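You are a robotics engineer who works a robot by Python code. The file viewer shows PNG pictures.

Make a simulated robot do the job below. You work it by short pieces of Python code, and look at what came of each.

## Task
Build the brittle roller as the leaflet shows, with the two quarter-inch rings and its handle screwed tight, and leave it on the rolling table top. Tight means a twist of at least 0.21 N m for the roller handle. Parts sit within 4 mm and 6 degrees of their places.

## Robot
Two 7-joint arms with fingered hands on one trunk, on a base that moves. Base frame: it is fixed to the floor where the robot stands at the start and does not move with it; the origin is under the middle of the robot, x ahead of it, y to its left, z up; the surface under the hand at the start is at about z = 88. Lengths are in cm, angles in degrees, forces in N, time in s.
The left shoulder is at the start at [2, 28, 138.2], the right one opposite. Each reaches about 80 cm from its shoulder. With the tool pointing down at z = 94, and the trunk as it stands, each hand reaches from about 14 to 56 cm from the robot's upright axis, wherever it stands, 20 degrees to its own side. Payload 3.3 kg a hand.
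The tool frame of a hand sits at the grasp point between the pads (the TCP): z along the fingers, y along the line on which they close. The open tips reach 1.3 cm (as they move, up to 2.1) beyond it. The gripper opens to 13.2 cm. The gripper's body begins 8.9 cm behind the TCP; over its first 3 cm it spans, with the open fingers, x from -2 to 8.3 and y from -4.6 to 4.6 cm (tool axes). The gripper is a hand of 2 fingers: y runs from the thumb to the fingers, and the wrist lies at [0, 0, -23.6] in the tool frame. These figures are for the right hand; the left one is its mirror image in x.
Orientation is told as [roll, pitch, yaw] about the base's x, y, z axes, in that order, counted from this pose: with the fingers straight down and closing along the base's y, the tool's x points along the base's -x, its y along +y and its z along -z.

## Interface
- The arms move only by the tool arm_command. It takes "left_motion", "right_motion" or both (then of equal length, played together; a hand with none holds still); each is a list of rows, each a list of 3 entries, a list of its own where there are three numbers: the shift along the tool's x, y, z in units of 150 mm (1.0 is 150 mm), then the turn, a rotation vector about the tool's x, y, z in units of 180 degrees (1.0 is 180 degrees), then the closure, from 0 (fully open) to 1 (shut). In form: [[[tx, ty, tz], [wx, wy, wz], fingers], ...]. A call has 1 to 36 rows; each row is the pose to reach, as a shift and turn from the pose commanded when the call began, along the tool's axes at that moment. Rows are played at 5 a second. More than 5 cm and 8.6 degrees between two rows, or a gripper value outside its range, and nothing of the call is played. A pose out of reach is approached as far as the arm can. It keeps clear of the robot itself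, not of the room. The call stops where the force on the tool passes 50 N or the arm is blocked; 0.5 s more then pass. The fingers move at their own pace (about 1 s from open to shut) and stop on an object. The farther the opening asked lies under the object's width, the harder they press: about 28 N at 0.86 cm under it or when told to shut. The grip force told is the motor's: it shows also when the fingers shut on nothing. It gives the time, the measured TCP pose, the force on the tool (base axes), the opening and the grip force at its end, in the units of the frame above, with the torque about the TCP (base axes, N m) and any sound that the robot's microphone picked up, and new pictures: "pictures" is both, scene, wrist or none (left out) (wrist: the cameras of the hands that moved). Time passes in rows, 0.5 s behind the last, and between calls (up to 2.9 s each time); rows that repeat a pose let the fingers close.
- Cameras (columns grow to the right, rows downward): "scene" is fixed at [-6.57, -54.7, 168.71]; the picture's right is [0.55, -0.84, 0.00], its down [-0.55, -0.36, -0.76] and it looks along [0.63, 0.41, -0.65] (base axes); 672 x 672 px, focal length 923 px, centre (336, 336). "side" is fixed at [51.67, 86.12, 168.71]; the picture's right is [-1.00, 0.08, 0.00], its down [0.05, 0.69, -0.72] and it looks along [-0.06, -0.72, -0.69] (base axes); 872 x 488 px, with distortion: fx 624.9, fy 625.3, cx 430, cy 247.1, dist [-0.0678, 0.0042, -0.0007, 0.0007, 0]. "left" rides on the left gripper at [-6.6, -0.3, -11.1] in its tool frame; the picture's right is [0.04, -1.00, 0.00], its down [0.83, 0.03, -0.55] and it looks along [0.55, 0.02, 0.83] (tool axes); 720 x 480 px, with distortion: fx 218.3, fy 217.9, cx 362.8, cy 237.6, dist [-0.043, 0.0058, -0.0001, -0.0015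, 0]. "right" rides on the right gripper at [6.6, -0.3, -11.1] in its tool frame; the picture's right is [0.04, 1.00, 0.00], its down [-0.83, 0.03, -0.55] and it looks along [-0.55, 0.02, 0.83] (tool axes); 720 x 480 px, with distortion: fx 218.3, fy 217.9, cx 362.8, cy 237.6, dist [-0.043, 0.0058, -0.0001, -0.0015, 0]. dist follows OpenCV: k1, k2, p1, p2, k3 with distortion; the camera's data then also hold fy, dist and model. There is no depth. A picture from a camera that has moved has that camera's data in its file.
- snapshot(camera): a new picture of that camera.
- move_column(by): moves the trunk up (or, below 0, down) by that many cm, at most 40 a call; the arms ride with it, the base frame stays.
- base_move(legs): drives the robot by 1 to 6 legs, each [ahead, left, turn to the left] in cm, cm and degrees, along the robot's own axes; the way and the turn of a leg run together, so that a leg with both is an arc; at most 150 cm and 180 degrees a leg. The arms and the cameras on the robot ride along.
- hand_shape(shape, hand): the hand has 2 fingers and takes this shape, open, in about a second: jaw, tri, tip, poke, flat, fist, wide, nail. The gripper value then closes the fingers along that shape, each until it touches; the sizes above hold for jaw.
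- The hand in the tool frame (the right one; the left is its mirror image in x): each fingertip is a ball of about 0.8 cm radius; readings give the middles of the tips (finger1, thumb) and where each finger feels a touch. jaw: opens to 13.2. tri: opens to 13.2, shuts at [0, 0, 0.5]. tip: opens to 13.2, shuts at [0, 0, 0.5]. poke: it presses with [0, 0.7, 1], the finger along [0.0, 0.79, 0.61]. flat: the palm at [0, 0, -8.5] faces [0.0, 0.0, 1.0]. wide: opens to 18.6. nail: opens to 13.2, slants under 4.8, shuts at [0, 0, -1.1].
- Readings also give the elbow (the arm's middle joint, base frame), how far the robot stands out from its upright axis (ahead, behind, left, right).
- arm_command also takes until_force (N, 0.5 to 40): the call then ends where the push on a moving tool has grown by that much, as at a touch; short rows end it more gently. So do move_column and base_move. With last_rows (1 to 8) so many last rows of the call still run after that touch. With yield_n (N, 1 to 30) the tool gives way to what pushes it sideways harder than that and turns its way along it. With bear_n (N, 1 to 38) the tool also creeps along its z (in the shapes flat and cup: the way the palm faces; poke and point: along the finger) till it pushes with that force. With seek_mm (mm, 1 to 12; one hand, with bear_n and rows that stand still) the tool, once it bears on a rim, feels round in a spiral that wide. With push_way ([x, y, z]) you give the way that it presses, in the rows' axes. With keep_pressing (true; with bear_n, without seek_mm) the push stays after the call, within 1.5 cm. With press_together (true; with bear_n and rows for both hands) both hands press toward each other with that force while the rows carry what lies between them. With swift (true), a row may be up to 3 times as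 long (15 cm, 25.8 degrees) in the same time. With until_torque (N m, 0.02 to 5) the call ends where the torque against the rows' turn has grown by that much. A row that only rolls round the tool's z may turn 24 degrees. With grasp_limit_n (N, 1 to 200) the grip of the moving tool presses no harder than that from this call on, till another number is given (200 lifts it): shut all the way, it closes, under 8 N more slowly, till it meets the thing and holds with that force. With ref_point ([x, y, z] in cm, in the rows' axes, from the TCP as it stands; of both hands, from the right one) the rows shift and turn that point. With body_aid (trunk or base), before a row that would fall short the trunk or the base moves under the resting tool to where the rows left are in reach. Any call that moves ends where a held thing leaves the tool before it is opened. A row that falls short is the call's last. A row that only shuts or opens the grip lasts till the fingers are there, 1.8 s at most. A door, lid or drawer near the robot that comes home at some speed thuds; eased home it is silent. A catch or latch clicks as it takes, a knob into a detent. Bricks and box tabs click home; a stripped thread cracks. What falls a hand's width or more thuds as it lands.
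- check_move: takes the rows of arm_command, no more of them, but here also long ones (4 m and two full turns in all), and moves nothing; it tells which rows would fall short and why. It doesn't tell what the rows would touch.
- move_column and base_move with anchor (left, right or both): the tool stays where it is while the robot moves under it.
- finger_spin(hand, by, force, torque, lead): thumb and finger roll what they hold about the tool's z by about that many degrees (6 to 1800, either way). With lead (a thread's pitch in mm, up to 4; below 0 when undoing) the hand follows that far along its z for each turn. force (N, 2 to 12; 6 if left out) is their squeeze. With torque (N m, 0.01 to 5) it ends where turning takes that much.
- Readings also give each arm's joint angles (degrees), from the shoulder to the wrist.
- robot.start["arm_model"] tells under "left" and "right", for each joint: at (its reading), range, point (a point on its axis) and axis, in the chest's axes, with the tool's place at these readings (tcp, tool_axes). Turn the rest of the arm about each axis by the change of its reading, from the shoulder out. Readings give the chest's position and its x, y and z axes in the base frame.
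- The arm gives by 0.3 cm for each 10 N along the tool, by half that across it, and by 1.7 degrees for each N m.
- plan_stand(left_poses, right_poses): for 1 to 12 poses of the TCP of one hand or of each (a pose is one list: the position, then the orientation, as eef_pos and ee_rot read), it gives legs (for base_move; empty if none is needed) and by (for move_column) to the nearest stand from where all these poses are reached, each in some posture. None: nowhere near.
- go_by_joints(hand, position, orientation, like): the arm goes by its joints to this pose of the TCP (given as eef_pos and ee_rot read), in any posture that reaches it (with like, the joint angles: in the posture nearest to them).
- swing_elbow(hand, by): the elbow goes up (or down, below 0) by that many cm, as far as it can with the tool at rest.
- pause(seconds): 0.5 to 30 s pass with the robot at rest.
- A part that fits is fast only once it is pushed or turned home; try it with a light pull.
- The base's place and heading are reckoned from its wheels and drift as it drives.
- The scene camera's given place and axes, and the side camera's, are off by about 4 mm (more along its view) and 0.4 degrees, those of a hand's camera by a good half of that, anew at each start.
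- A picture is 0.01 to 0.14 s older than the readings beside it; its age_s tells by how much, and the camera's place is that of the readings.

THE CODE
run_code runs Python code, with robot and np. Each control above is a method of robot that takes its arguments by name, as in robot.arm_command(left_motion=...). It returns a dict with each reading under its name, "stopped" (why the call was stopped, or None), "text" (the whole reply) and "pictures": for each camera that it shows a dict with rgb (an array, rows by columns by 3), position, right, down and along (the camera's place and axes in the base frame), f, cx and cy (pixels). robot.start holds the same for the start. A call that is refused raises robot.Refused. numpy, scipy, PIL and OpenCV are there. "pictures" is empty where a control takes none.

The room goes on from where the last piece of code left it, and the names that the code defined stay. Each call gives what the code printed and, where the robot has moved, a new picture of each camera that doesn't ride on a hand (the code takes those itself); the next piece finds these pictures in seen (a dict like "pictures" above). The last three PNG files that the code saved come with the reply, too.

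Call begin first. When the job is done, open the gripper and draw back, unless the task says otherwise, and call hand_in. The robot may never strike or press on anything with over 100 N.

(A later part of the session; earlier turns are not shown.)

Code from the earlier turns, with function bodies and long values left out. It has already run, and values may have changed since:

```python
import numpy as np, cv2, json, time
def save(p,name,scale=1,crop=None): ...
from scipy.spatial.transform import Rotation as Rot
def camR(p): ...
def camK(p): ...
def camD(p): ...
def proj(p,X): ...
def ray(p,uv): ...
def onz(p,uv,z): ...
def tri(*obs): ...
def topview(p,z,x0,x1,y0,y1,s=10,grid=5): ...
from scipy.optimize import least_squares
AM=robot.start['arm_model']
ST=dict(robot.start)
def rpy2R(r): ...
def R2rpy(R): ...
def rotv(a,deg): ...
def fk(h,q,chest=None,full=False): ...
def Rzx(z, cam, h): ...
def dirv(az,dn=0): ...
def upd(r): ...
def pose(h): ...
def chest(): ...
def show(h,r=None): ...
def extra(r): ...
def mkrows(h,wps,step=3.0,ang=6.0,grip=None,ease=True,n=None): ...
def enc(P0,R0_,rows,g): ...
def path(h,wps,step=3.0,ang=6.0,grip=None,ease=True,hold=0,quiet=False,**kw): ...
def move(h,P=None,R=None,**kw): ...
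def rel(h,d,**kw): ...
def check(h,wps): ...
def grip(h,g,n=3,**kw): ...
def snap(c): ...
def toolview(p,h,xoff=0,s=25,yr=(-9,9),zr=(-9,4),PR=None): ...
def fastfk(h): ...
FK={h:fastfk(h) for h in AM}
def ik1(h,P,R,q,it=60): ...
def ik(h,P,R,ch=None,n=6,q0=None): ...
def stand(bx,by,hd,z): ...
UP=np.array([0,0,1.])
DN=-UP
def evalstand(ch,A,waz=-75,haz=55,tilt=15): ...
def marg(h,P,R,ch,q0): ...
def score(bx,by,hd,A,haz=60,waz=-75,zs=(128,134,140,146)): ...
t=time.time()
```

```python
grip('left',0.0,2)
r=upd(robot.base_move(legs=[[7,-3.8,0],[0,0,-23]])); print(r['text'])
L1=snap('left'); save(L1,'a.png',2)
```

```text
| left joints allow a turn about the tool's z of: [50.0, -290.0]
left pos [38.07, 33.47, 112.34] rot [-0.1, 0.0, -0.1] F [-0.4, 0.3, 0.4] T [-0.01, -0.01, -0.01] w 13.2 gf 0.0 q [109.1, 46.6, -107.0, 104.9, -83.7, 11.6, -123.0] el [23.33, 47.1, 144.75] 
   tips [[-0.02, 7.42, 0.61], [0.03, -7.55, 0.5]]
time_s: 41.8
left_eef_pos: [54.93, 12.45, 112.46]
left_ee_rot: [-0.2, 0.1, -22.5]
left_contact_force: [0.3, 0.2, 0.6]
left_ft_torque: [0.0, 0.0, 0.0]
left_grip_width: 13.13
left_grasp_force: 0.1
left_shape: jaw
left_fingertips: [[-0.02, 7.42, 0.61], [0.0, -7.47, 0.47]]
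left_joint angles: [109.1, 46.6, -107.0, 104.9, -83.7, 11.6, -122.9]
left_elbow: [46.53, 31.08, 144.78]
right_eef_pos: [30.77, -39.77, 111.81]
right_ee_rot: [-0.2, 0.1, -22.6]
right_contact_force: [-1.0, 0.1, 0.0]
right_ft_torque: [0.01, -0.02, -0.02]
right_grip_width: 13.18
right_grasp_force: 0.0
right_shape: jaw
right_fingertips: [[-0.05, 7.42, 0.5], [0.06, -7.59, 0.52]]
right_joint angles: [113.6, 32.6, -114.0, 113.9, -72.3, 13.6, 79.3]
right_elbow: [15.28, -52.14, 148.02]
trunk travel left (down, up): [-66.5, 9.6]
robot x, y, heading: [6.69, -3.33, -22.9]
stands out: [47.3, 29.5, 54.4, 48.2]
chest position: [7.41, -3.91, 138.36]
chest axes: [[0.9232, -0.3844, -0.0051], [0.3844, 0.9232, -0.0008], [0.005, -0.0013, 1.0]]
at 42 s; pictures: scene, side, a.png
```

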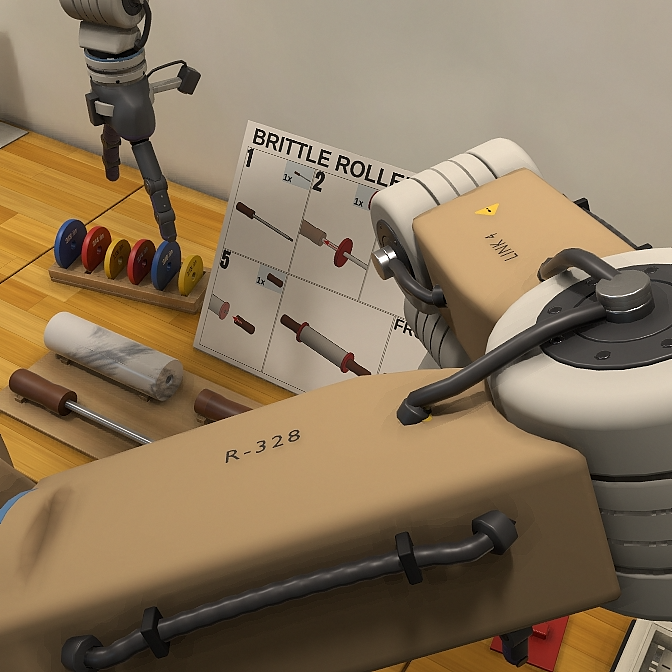

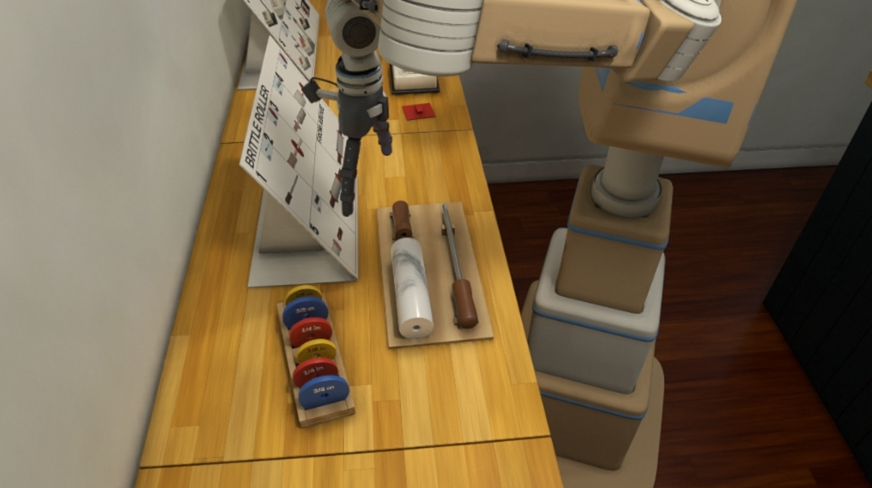

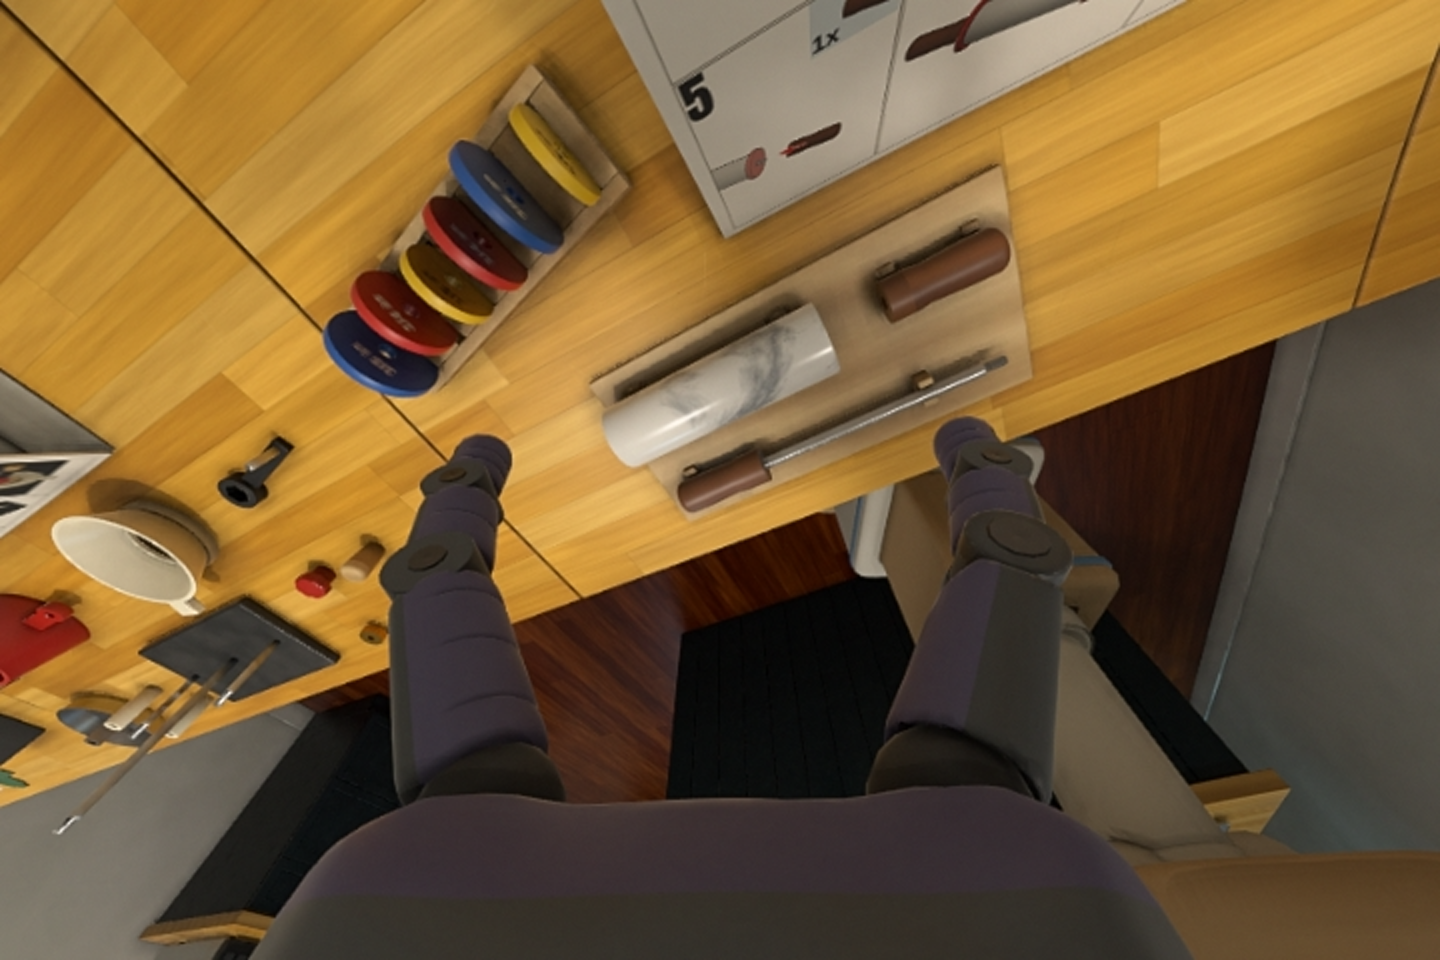

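```python
def Rl(az,lean=0):
    # left hand, camera towards az, fingers down; lean>0 tips the fingers towards the camera side
    z=DN*np.cos(np.radians(lean))+dirv(az)*np.sin(np.radians(lean)); return Rzx(z,dirv(az),'left')
V={}
move('left',[47,22,106],Rl(92),grip=0.3); V['a']=snap('left')
move('left',[45,10,102],Rl(92)); V['b']=snap('left')
check('left',[([48,-2,101],Rl(92,10))])
save(V['a'],'a.png',2); save(V['b'],'b.png',2)
```

```text
| left joints allow a turn about the tool's z of: [160.0, -180.0]
left pos [47.03, 21.93, 105.92] rot [-0.1, -0.2, 91.9] F [-0.1, 0.4, -0.2] T [0.01, 0.01, 0.01] w 9.04 gf 0.0 q [111.1, 68.0, -121.6, 129.5, -76.1, -1.9, -6.4] el [41.45, 40.79, 141.67] 
   | left joints allow a turn about the tool's z of: [190.0, -160.0]
left pos [45.06, 10.07, 101.97] rot [0.0, 0.1, 91.9] F [0.1, -0.2, 0.1] T [0.01, 0.03, -0.02] w 9.04 gf 0.2 q [99.4, 40.8, -119.6, 124.7, -66.4, -7.2, 15.0] el [47.67, 27.99, 141.17] 
2 every row is in reach
left fingertips at the last pose, as now bent (base frame): [[42.6, -2.1, 100.6], [53.5, -1.7, 100.6]]
at 50 s; pictures: scene, side, a.png, b.png
```

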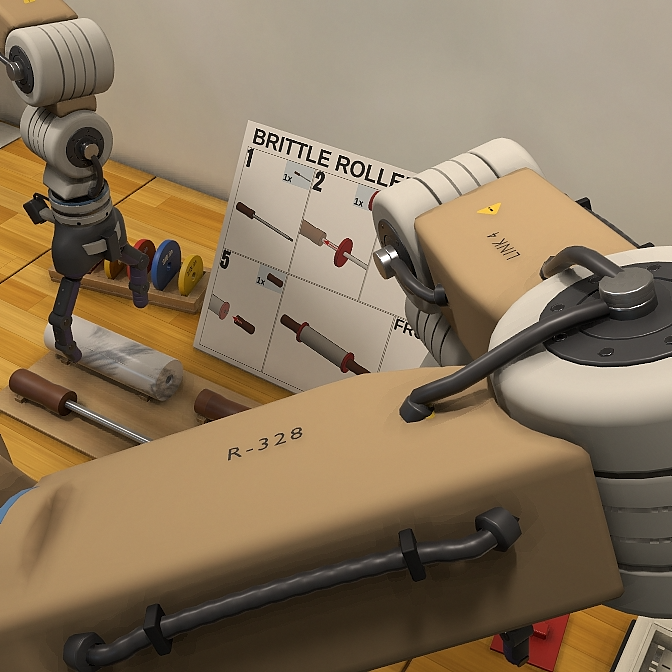

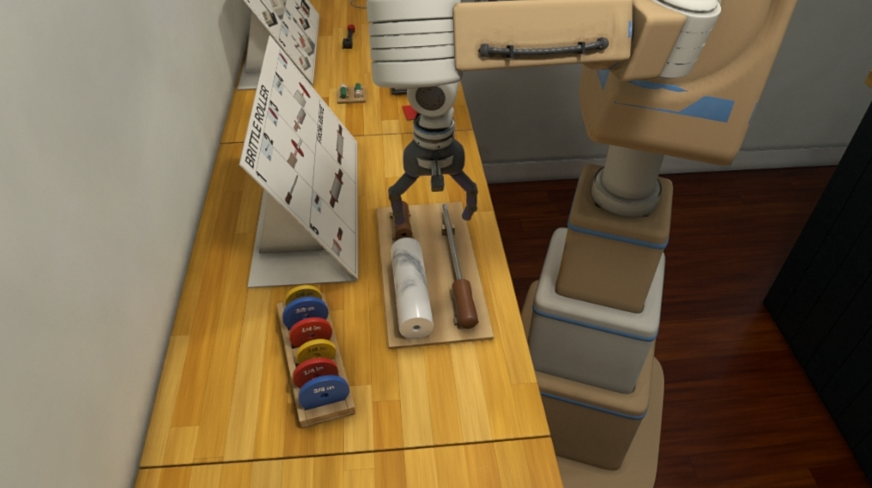

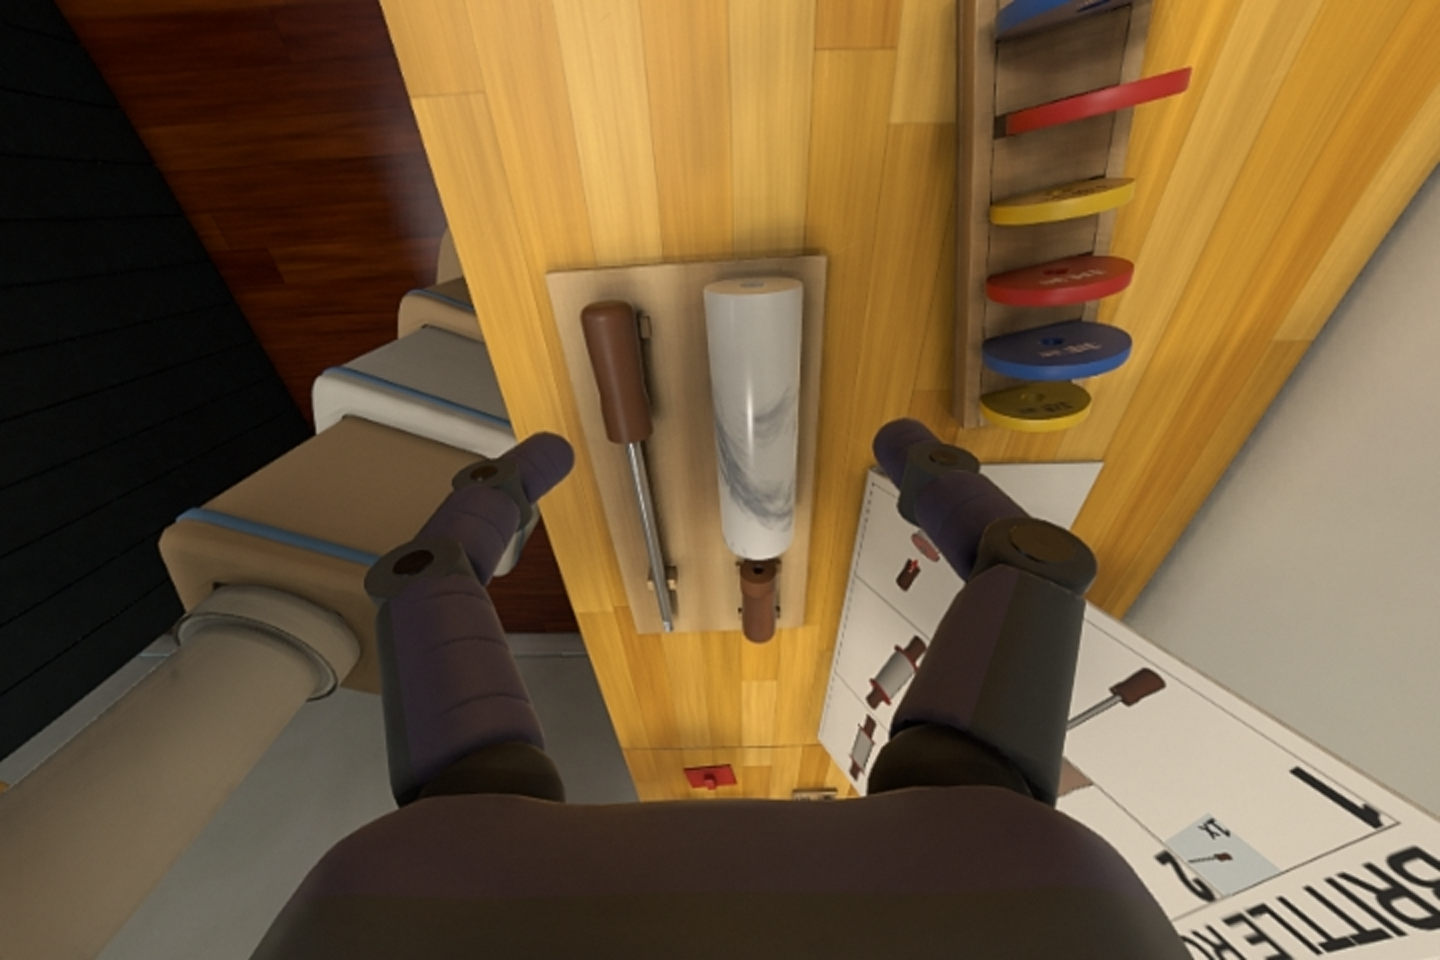

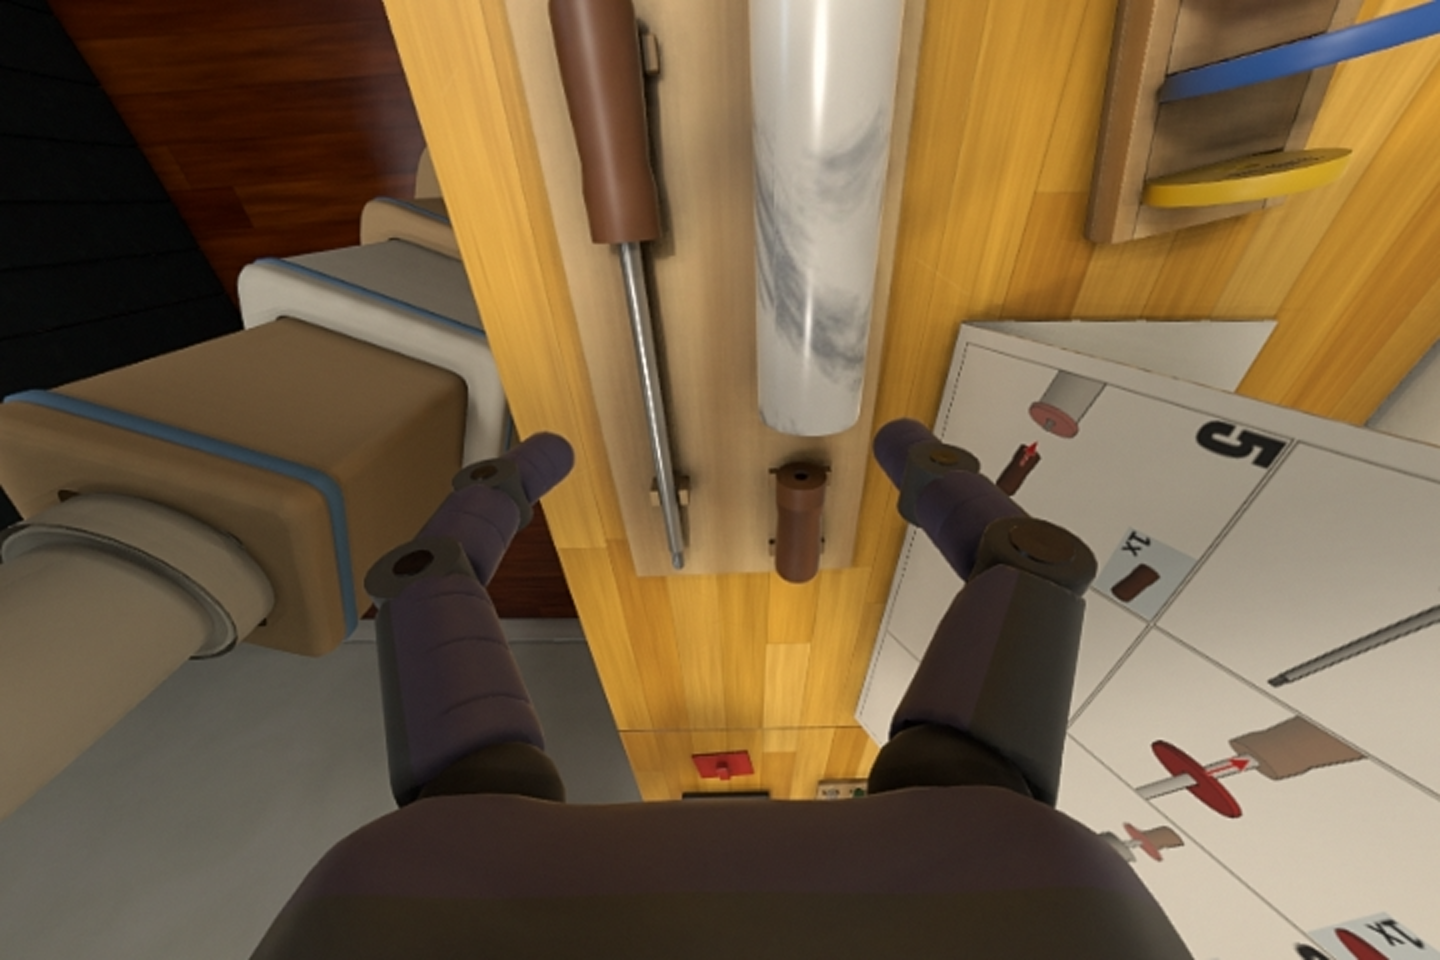

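```python
def cap(name,h='left'):
    p=snap(h); p['P'],p['R']=pose(h); p['hand']=h; V[name]=p; return p
V={}
cap('v0')
for i,(P,R) in enumerate([([47,-3,101],Rl(92,10)),([42,2,104],Rl(140,10)),([44,10,104],Rl(200,0)),([42,22,104],Rl(160,10)),([50,30,104],Rl(100,10)),([54,27,103],Rl(30,10)),([48,14,104],Rl(-10,0)),([43,0,103],Rl(30,10)),([40,8,101],Rl(92,25))]):
    r=move('left',P,R,quiet=True); show('left',r); cap('v%d'%(i+1))
save(np.vstack([np.hstack([topview(V['v%d'%(j*3+i+1)],88,28,78,-25,45,8,0) for i in range(3)]) for j in range(3)]),'a.png')
```

```text
left pos [47.04, -3.06, 101.15] rot [0.0, -10.1, 92.4] F [0.7, 0.0, 0.2] T [-0.04, 0.02, 0.01] w 9.04 gf 0.0 q [95.3, 4.8, -117.6, 87.0, -72.9, 9.3, 16.1] el [46.36, 10.03, 140.28] 
left pos [42.03, 2.1, 103.98] rot [-0.2, -9.9, 140.0] F [0.4, 0.6, 0.2] T [-0.04, -0.02, 0.04] w 9.04 gf 0.1 q [99.0, 20.0, -112.9, 110.1, -71.9, 10.4, 70.9] el [48.44, 17.46, 141.82] 
left pos [44.0, 9.97, 103.96] rot [0.0, -0.3, -160.2] F [0.9, -0.4, 0.4] T [-0.01, 0.04, -0.01] w 9.04 gf 0.0 q [100.1, 42.1, -113.7, 129.2, -71.9, -4.7, 127.1] el [47.78, 28.67, 141.2] 
left pos [42.05, 22.0, 104.02] rot [0.1, -10.0, 160.4] F [0.2, -0.5, 0.3] T [-0.01, -0.03, -0.01] w 9.04 gf 0.1 q [105.1, 64.4, -120.8, 130.4, -76.6, 3.1, 66.3] el [42.62, 38.87, 140.29] 
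left pos [50.01, 30.08, 104.1] rot [0.0, -10.2, 99.6] F [0.3, 0.0, -0.2] T [-0.02, -0.03, 0.03] w 9.04 gf 0.1 q [108.7, 69.5, -124.7, 115.7, -81.5, -4.0, -13.3] el [41.16, 41.19, 140.69] 
left pos [54.01, 26.81, 102.76] rot [-0.1, -9.9, 30.1] F [-0.1, -0.5, -0.3] T [0.01, 0.01, 0.02] w 9.04 gf 0.0 q [107.9, 69.4, -126.1, 116.9, -71.1, -13.1, -82.1] el [40.89, 40.95, 140.42] 
left pos [47.9, 14.08, 104.1] rot [0.0, -0.3, -9.9] F [-1.0, -0.1, 0.5] T [0.0, 0.01, 0.0] w 9.04 gf 0.1 q [106.3, 49.6, -122.5, 123.9, -67.5, -2.6, -96.5] el [46.13, 32.67, 142.44] 
left pos [43.11, 0.11, 102.97] rot [0.1, -9.8, 30.0] F [-0.6, 0.6, -0.5] T [-0.01, -0.01, 0.0] w 9.04 gf 0.0 q [100.3, 10.3, -117.3, 117.3, -71.9, -6.2, -22.8] el [47.26, 12.72, 142.88] 
left pos [39.89, 7.9, 100.81] rot [-0.2, -25.4, 92.0] F [-0.6, 0.2, -0.1] T [0.01, -0.01, -0.01] w 9.04 gf 0.2 q [100.4, 3.4, -127.6, 111.7, -72.2, 12.3, 36.6] el [46.16, 9.38, 141.28]
at 76 s; pictures: scene, side, a.png
```

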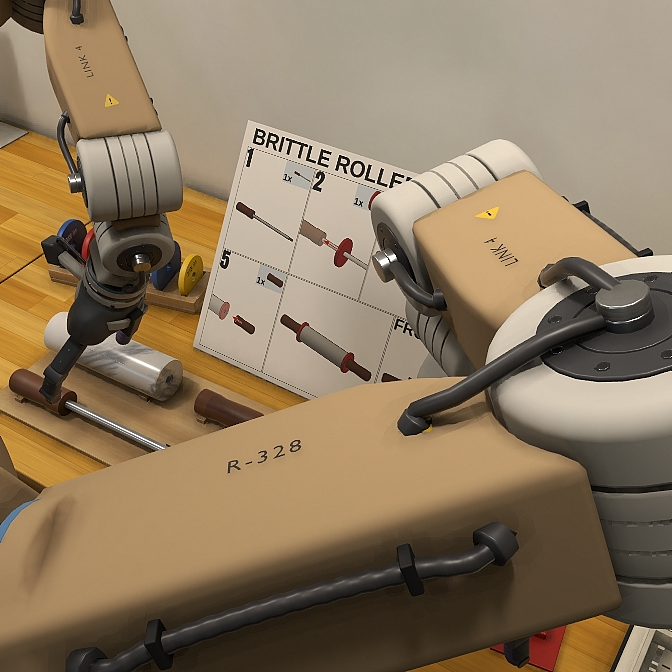

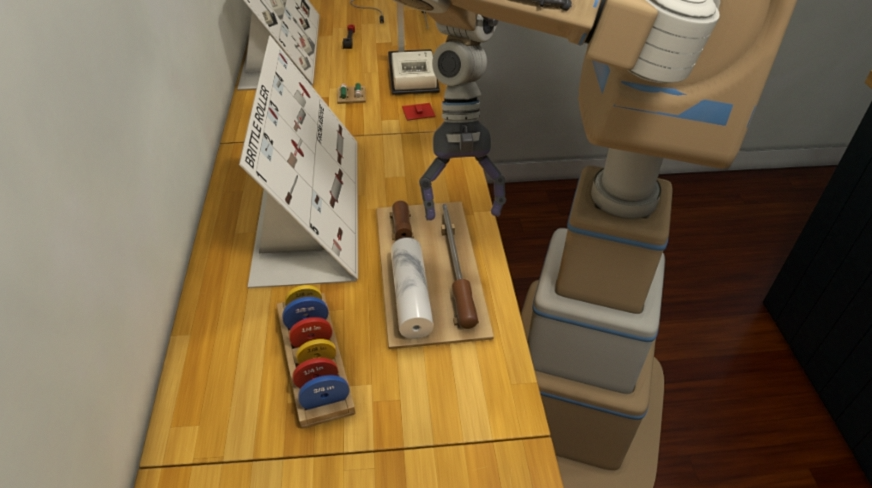

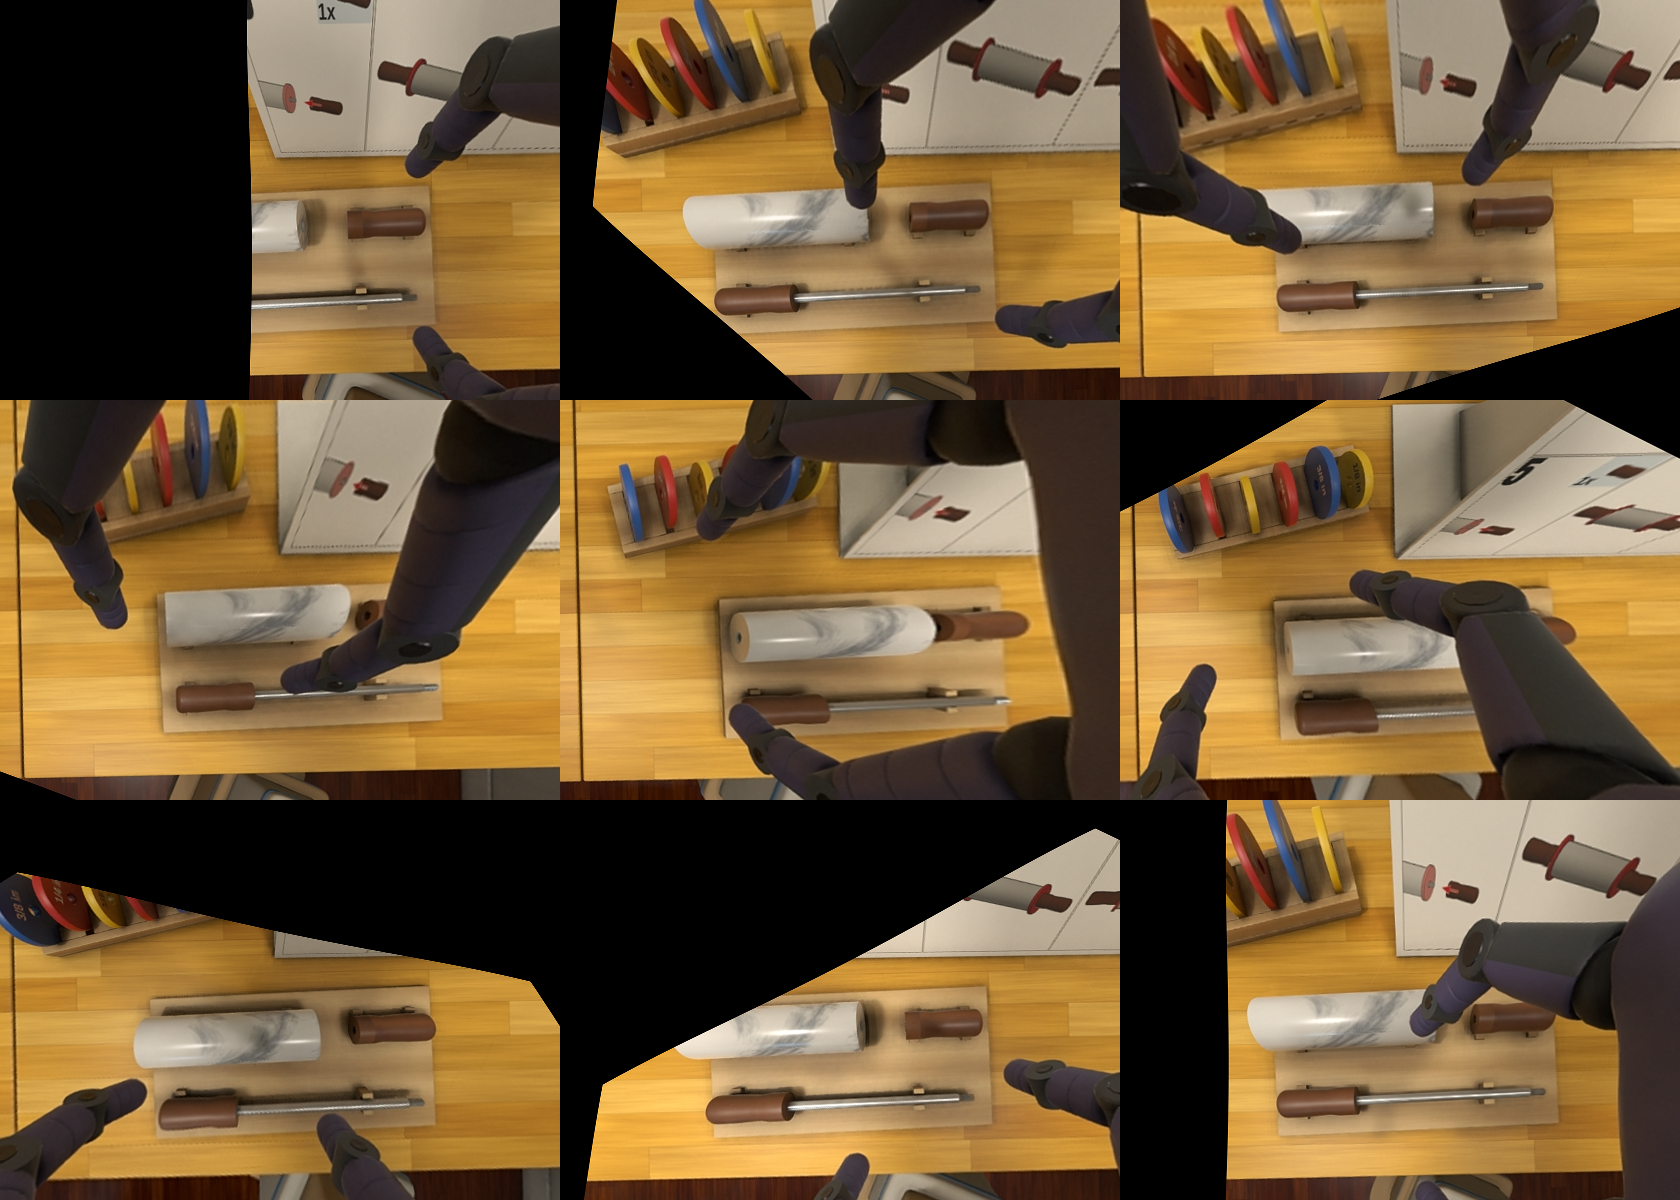

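```python
def woodmask(im):
    hsv=cv2.cvtColor(im,cv2.COLOR_RGB2HSV); return ((hsv[...,0]>=14)&(hsv[...,0]<=26)&(hsv[...,1]>140)&(hsv[...,2]>110))
def matches(names,ext=(30,80,-40,60),s=8,z=88,hw=14,sr=8):
    x0,x1,y0,y1=ext; T={};M={}
    for n in names:
        p=V[n]; im=topview(p,z,x0,x1,y0,y1,s,0); g=cv2.cvtColor(im,cv2.COLOR_RGB2GRAY).astype(np.float32)
        g=cv2.GaussianBlur(np.log(g+5),(0,0),1.2); g=g-cv2.GaussianBlur(g,(0,0),5)
        xs=np.arange(x1,x0,-1/s); ys=np.arange(y1,y0,-1/s); D=np.hypot(xs[:,None]-p['position'][0],ys[None,:]-p['position'][1])
        m=woodmask(im)&(D<1.5*(p['position'][2]-z)); m=cv2.morphologyEx(m.astype(np.uint8),cv2.MORPH_CLOSE,np.ones((7,7)))
        T[n]=g; M[n]=cv2.erode(m,np.ones((2*hw+7,2*hw+7)),borderValue=0)
    out=[]
    for i,a in enumerate(names):
        for b in names[i+1:]:
            m=M[a]&M[b]; m[:hw+sr+1]=0;m[-hw-sr-1:]=0;m[:,:hw+sr+1]=0;m[:,-hw-sr-1:]=0
            if m.sum()<50: continue
            c=cv2.goodFeaturesToTrack(T[a],25,0.1,14,mask=m,blockSize=11)
            if c is None: continue
            for u,v in c.reshape(-1,2).astype(int):
                res=cv2.matchTemplate(T[b][v-hw-sr:v+hw+sr+1,u-hw-sr:u+hw+sr+1],T[a][v-hw:v+hw+1,u-hw:u+hw+1],cv2.TM_CCOEFF_NORMED)
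                j,k=np.unravel_index(res.argmax(),res.shape)
                if res.max()<0.75 or min(j,k)<1 or max(j,k)>2*sr-1: continue
                cy=2*res[j,k]-res[j-1,k]-res[j+1,k]; cx=2*res[j,k]-res[j,k-1]-res[j,k+1]
                if min(cx,cy)<0.008: continue
                dv=j-sr+0.5*(res[j+1,k]-res[j-1,k])/cy; du=k-sr+0.5*(res[j,k+1]-res[j,k-1])/cx
                Xa=[x1-v/s,y1-u/s,z]; Xb=[x1-(v+dv)/s,y1-(u+du)/s,z]
                f=lambda n,X:(lambda c:c/c[2])(camR(V[n])@(np.array(X)-V[n]['position']))
                out.append((names.index(a),names.index(b),f(a,Xa),f(b,Xb)))
    return out
def calib(names,mt):
    ia=np.array([m[0] for m in mt]); ib=np.array([m[1] for m in mt]); na=np.array([m[2] for m in mt]); nb=np.array([m[3] for m in mt]); N=len(names)
    C0=np.array([V[n]['position'] for n in names]); RC=np.array([camR(V[n]).T for n in names])
    def f(x,raw=False):
        dR=Rot.from_rotvec(x[3:6]*np.pi/180).as_matrix(); e=x[7:].reshape(N,6)
        C=C0+RC@x[:3]+e[:,:3]; R=Rot.from_rotvec(e[:,3:]*np.pi/180).as_matrix()@RC@dR
        def g(i,n):
            d=np.einsum('kij,kj->ki',R[i],n); return C[i]+d*((x[6]-C[i][:,2])/d[:,2])[:,None]
        r=(g(ia,na)-g(ib,nb))[:,:2]
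        if raw: return r
        r=r/0.05; w=1/np.sqrt(1+(r**2).sum(1)/4)
        return np.r_[(r*w[:,None]).ravel(),x[:3]/0.25,x[3:6]/0.25,(e[:,:3]/0.03).ravel(),(e[:,3:]/0.05).ravel()]
    x0=np.zeros(7+6*N);x0[6]=88; o=least_squares(f,x0)
    print('n',len(mt),'med before',np.median(np.linalg.norm(f(x0,1),axis=1)),'after',np.median(np.linalg.norm(f(o.x,1),axis=1)))
    print(np.round(o.x[:7],3),'sd',np.round(np.sqrt(np.diag(np.linalg.inv(o.jac.T@o.jac)))[:7],3)); print(np.round(o.x[7:].reshape(N,6).std(0),3)); return o.x
names=['v%d'%i for i in range(10)]; mt=matches(names); xl=calib(names,mt)
print([np.round(V[n]['R'].T@(V[n]['position']-V[n]['P']),2) for n in names])
```

```text
n 82 med before 0.4227935742419215 after 0.025312231775835352
[ 0.19 -0.1   0.09  0.12  0.09  0.11 88.03] sd [0.03 0.06 0.1  0.04 0.05 0.06 0.11]
[0.01 0.02 0.03 0.03 0.02 0.04]
[array([ -6.6 ,  -0.23, -11.14]), array([ -6.61,  -0.09, -11.13]), array([ -6.71,  -0.28, -11.09]), array([ -6.68,  -0.29, -11.11]), array([ -6.65,  -0.27, -11.06]), array([ -6.53,  -0.19, -11.11]), array([ -6.63,  -0.21, -11.17]), array([ -6.68,  -0.34, -11.17]), array([ -6.51,  -0.24, -11.16]), array([ -6.83,  -0.29, -11.39])]
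at 76 s; pictures: none, as the robot has not moved
```

```python
CORR={'left':xl[:6].copy()}
def fix(p,h):
    if h in CORR and not p.get('fixed'):
        x=CORR[h]; RC=camR(p).T; p=dict(p); p['position']=p['position']+RC@x[:3]; R=RC@Rot.from_rotvec(np.radians(x[3:6])).as_matrix()
        p['right'],p['down'],p['along']=R.T; p['fixed']=True
    return p
def snap(c): return fix(robot.snapshot(camera=c)['pictures'][c],c)
for n in names: V[n]=fix(V[n],'left')
def axview(p,A,a,t0,t1,w,s=30,grid=1):
    # rectify onto the plane through the line (A,a) that faces the camera; rows: across, columns: along
    A=np.array(A,float); a=np.array(a,float); a/=np.linalg.norm(a); d=p['position']-A; d-=a*(d@a); d/=np.linalg.norm(d); b=np.cross(d,a)
    ts=np.arange(t0,t1,1/s); ws=np.arange(w,-w,-1/s); X=A+ts[None,:,None]*a+ws[:,None,None]*b
    uv=proj(p,X).astype(np.float32); im=cv2.remap(p['rgb'],uv[...,0],uv[...,1],cv2.INTER_CUBIC)
    if grid:
        ov=im.copy()
        for t in np.arange(np.ceil(t0),t1,grid):
            u=int(round((t-t0)*s)); cv2.line(ov,(u,0),(u,im.shape[0]),(0,255,255),1); cv2.putText(im,'%g'%t,(u+2,11),0,0.38,(255,255,255),1)
        for t in np.arange(np.ceil(-w),w,grid):
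            v=int(round((w-t)*s)); cv2.line(ov,(0,v),(im.shape[1],v),(0,255,255) if t else (255,0,0),1)
        im=cv2.addWeighted(im,0.7,ov,0.3,0)
    return im,b,d
AX=np.array([40.9,14.1,90.3]); aa=dirv(-87.8)
ims=[]
for n in ['v0','v2','v3','v7','v8','v9']:
    im,b,d=axview(V[n],AX,aa,-10,23,2.3,45); ims.append(im); print(n,b,V[n]['position'])
save(np.vstack(ims),'a.png')
BX=np.array([49.1,24.2,91.4]); ims=[]
for n in ['v1','v2','v3','v5','v7']:
    im,b,d=axview(V[n],BX,aa,-2,33,3.4,42); ims.append(im); print(n,b,V[n]['position'])
save(np.vstack(ims),'b.png')
```

```text
v0 [ 0.98  0.04 -0.19] [ 45.26  16.73 112.97]
v2 [0.99 0.04 0.1 ] [ 38.66   5.49 115.94]
v3 [0.99 0.04 0.14] [ 37.58   8.17 114.97]
v7 [ 0.88  0.03 -0.47] [ 54.37  12.42 115.17]
v8 [ 0.97  0.04 -0.23] [ 47.29   2.   114.95]
v9 [1.   0.04 0.03] [ 40.29   9.28 113.93]
v1 [0.99 0.04 0.13] [ 47.13   1.56 113.15]
v2 [0.91 0.03 0.41] [ 38.66   5.49 115.94]
v3 [0.89 0.03 0.46] [ 37.58   8.17 114.97]
v5 [ 1.    0.04 -0.04] [ 49.63  34.59 116.07]
v7 [ 0.98  0.04 -0.2 ] [ 54.37  12.42 115.17]
at 76 s; pictures: a.png, b.png
```

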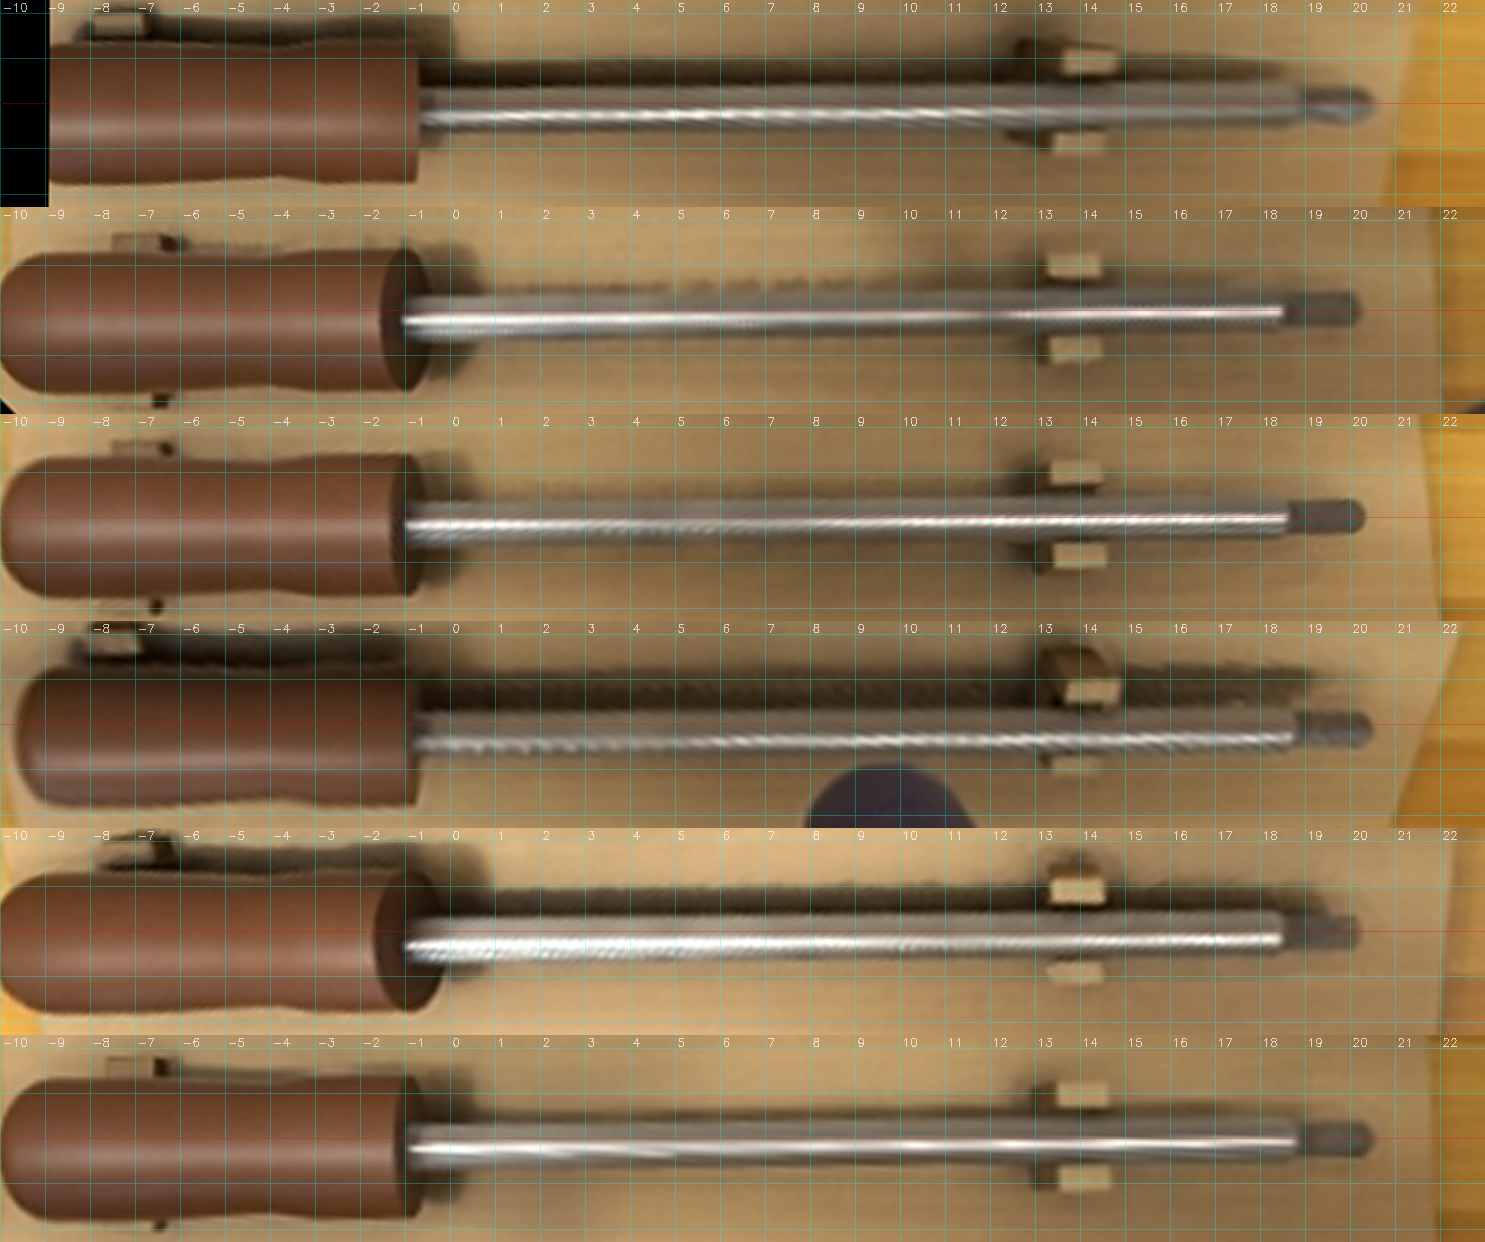

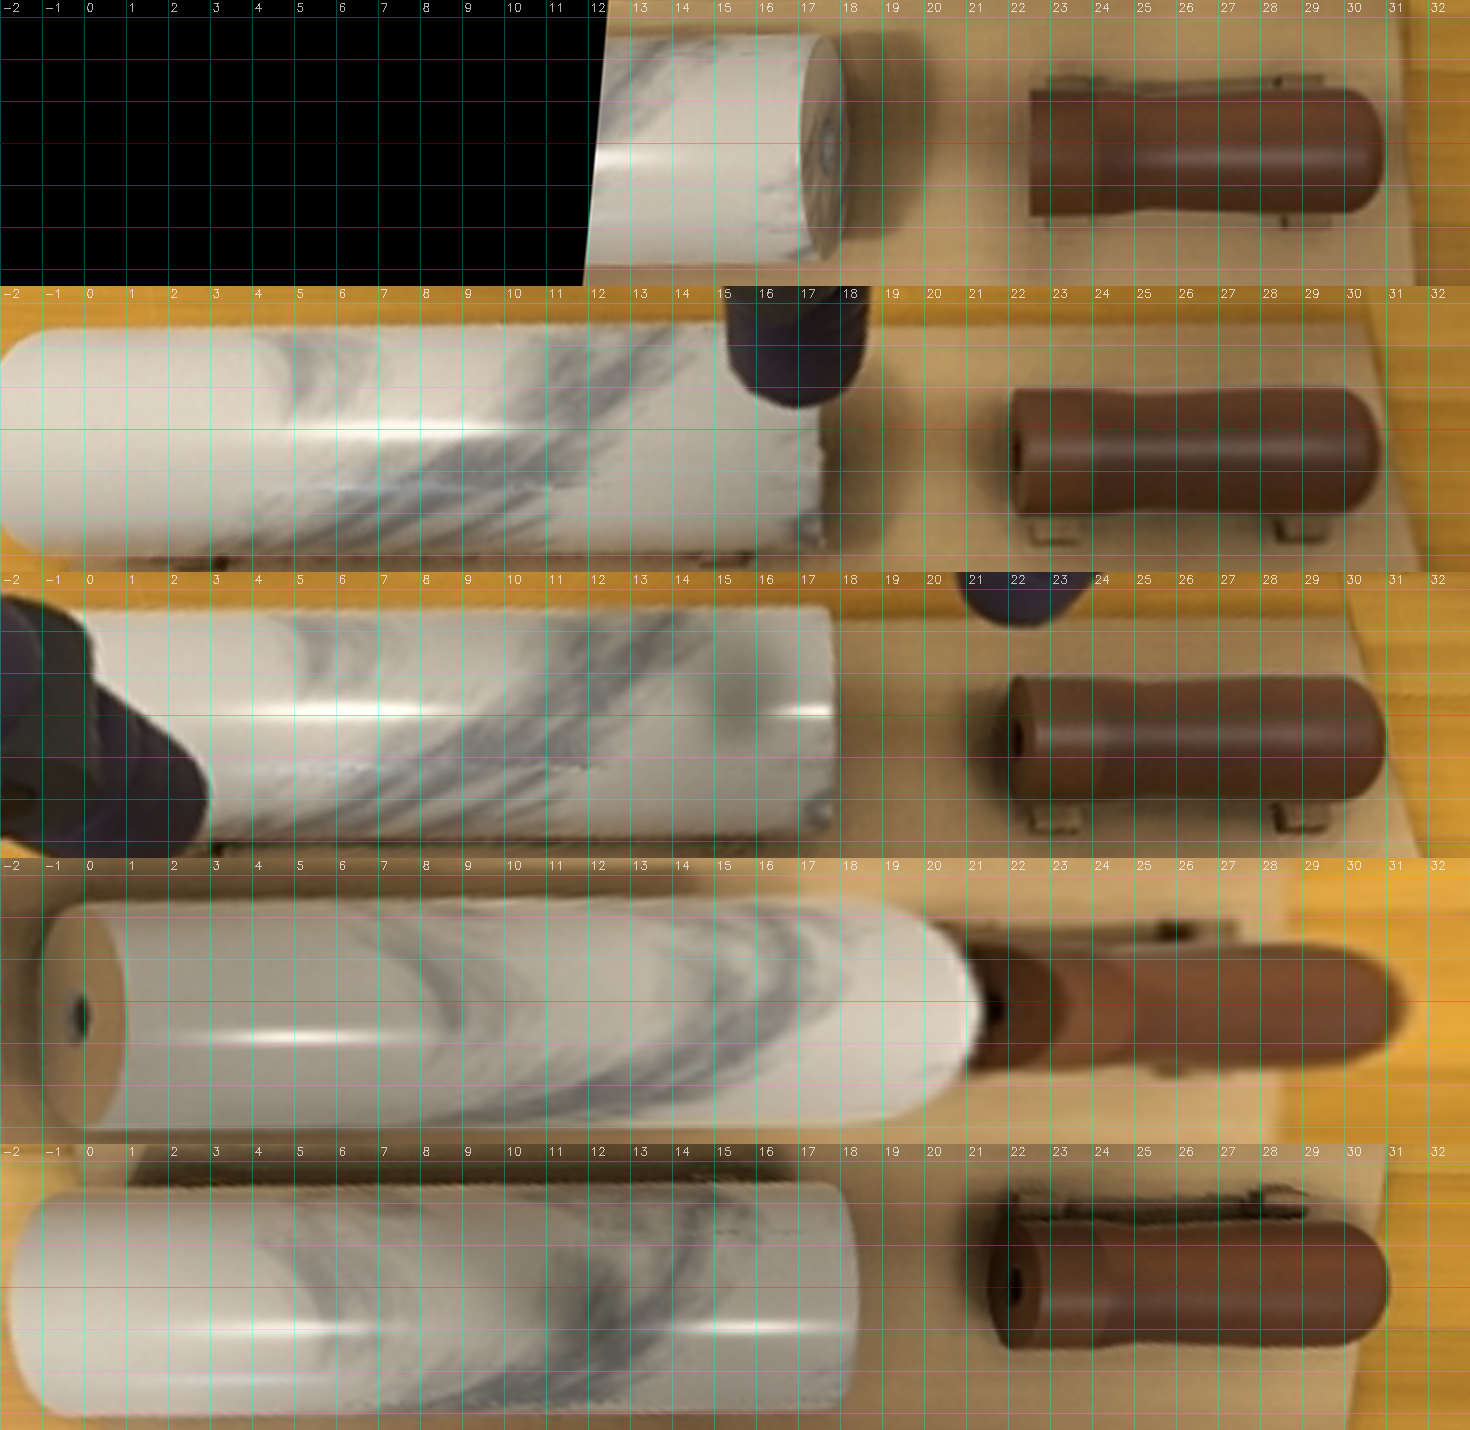

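```python
def tipTCP(C,R,deep=0.0): return np.array(C,float)-R[:,2]*(0.5-deep)
def gw(w): return 1-w/13.15
ha=dirv(-87.2); HF=np.array([49.86,1.92,90.45]); Hg=HF+ha*6.0
for lean in(15,20,25):
    R=Rl(92.8,lean); o=ik('left',tipTCP(Hg,R),R,q0=ST['left_joint angles'])[0]; print(lean,o[:3])
    check('left',[(tipTCP(Hg,R)+[0,0,8],R),(tipTCP(Hg,R),R)])
for P,az in(([44,31,94],-60),([44,31,94],-90),([46,33,94],-30),([46,33,94],0)):
    R=Rzx(dirv(az,20),DN,'left'); o=ik('left',P,R,q0=ST['left_joint angles'])[0]; print(P,az,o[:3],o[3][[3,4,5]].round())
```

```text
15 (np.float64(4.901845836970439e-06), np.float64(7.709010750621758), array([  74.77,  -10.9 , -119.77,   36.74,  -76.29,    8.25,  -12.69]))
3 every row is in reach
left fingertips at the last pose, as now bent (base frame): [[44.7, -4.4, 90.7], [55.6, -3.9, 90.7]]
20 (np.float64(2.3026796906439737e-07), np.float64(12.080666318838226), array([ 54.55, -10.92, -27.34,  20.17, -70.08, -86.91, -62.3 ]))
4 left hand would fall short: row 4 (row 4: the arm would meet the robot's body; short by 3.0 cm and 0.0 degrees; another posture of the arm reaches the last pose; with body_aid the robot looks for a place from which the rows are in reach)
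left fingertips at the last pose, as now bent (base frame): [[44.7, -4.4, 90.7], [55.6, -3.9, 90.7]]
25 (np.float64(1.7435931616405044e-07), np.float64(9.733253192308226), array([ 52.23, -13.27, -25.34,  21.38, -52.25, -94.79, -78.09]))
4 left hand would fall short: row 3, 4 (row 3: the arm would meet the robot's body; short by 2.0 cm and 0.0 degrees; another posture of the arm reaches the last pose; with body_aid the robot looks for a place from which the rows are in reach)
left fingertips at the last pose, as now bent (base frame): [[44.7, -4.4, 90.7], [55.6, -3.9, 90.7]]
[44, 31, 94] -60 (np.float64(3.887538549964403e-11), np.float64(29.515728797805878), array([-31.28,  64.74, -48.36,  65.03,  54.48,  51.66, -20.79])) [[ 24.  47. 125.]
 [ 27.  51. 105.]
 [ 33.  50. 102.]]
[44, 31, 94] -90 (np.float64(3.46094472131357e-08), np.float64(26.331973837240596), array([ -0.05,  62.48, -63.53,  39.04,  26.19,  88.67, -38.81])) [[ 30.  43. 122.]
 [ 38.  52. 106.]
 [ 44.  53. 102.]]
[46, 33, 94] -30 (np.float64(1.43293350545953e-12), np.float64(19.682619242807874), array([-40.15,  62.26, -47.74,  83.2 ,  64.32,  18.54, -23.06])) [[ 21.  47. 125.]
 [ 21.  45. 105.]
 [ 27.  44. 102.]]
[46, 33, 94] 0 (np.float64(8.253852380032845e-14), np.float64(20.24788895715232), array([-45.43,  43.24, -32.14, 101.6 ,  63.75,  -3.46, -43.95])) [[ 14.  44. 121.]
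 [ 17.  33. 104.]
 [ 24.  33. 102.]]
at 76 s; pictures: scene, side
```

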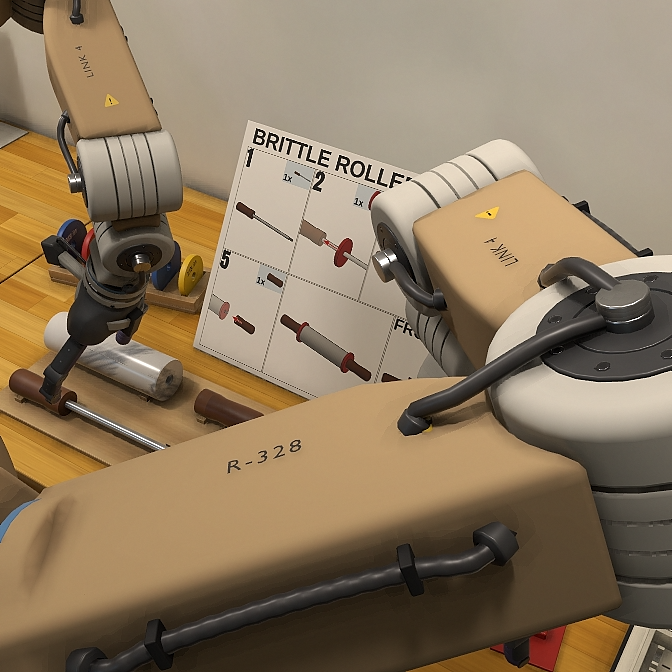

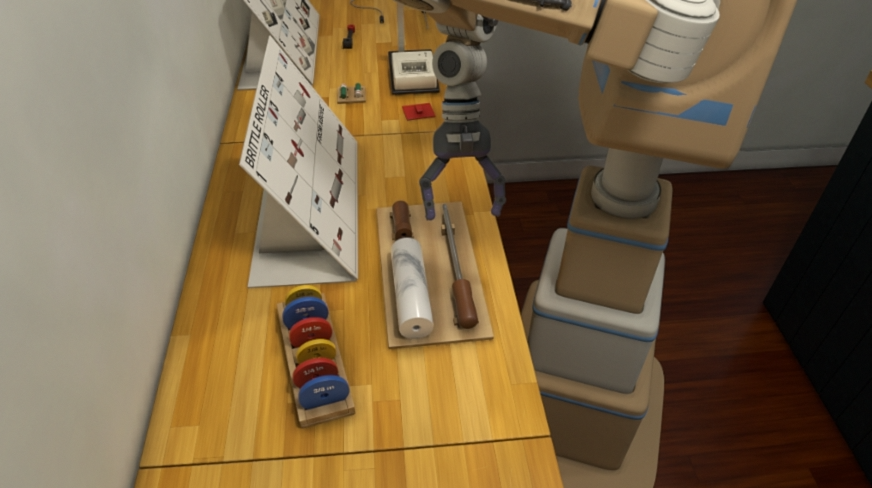

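```python
move('left',[44,26,108],Rl(92))
def Rr(az,lean=0):
    z=DN*np.cos(np.radians(lean))+dirv(az)*np.sin(np.radians(lean)); return Rzx(z,dirv(az),'right')
Rh=Rr(92.8,40); Hg=HF+ha*5.3
Rp=Rzx(dirv(30,50),DN,'right')
print(Rp@Rh.T@ha)
pre=tipTCP(Hg,Rh)-Rh[:,2]*3+[0,0,5]
check('right',[([42,-18,108],Rr(120,25)),(pre,Rh),(tipTCP(Hg,Rh),Rh),(tipTCP(Hg,Rh)+[0,0,10],Rh),([42,-17,102],Rp),([42,-17,93.5],Rp)])
```

```text
| left joints allow a turn about the tool's z of: [160.0, -180.0]
left pos [44.03, 26.06, 108.13] rot [0.1, 0.4, 91.9] F [-0.2, 0.0, -0.5] T [0.01, 0.02, -0.01] w 9.04 gf 0.2 q [130.8, 79.6, -133.0, 138.1, -82.8, 2.5, -9.6] el [36.73, 44.86, 141.45] 
[0.15 0.09 0.98]
21 right hand would fall short: row 6, 7, 8, 9, 10, 11, 12, 13 (row 6: the arm would meet the robot's body; short by 4.0 cm and 7.0 degrees; another posture of the arm reaches the last pose; with body_aid the robot looks for a place from which the rows are in reach)
right fingertips at the last pose, as now bent (base frame): [[38.6, -10.5, 93.2], [46.0, -23.4, 93.2]]
at 79 s; pictures: scene, side
```

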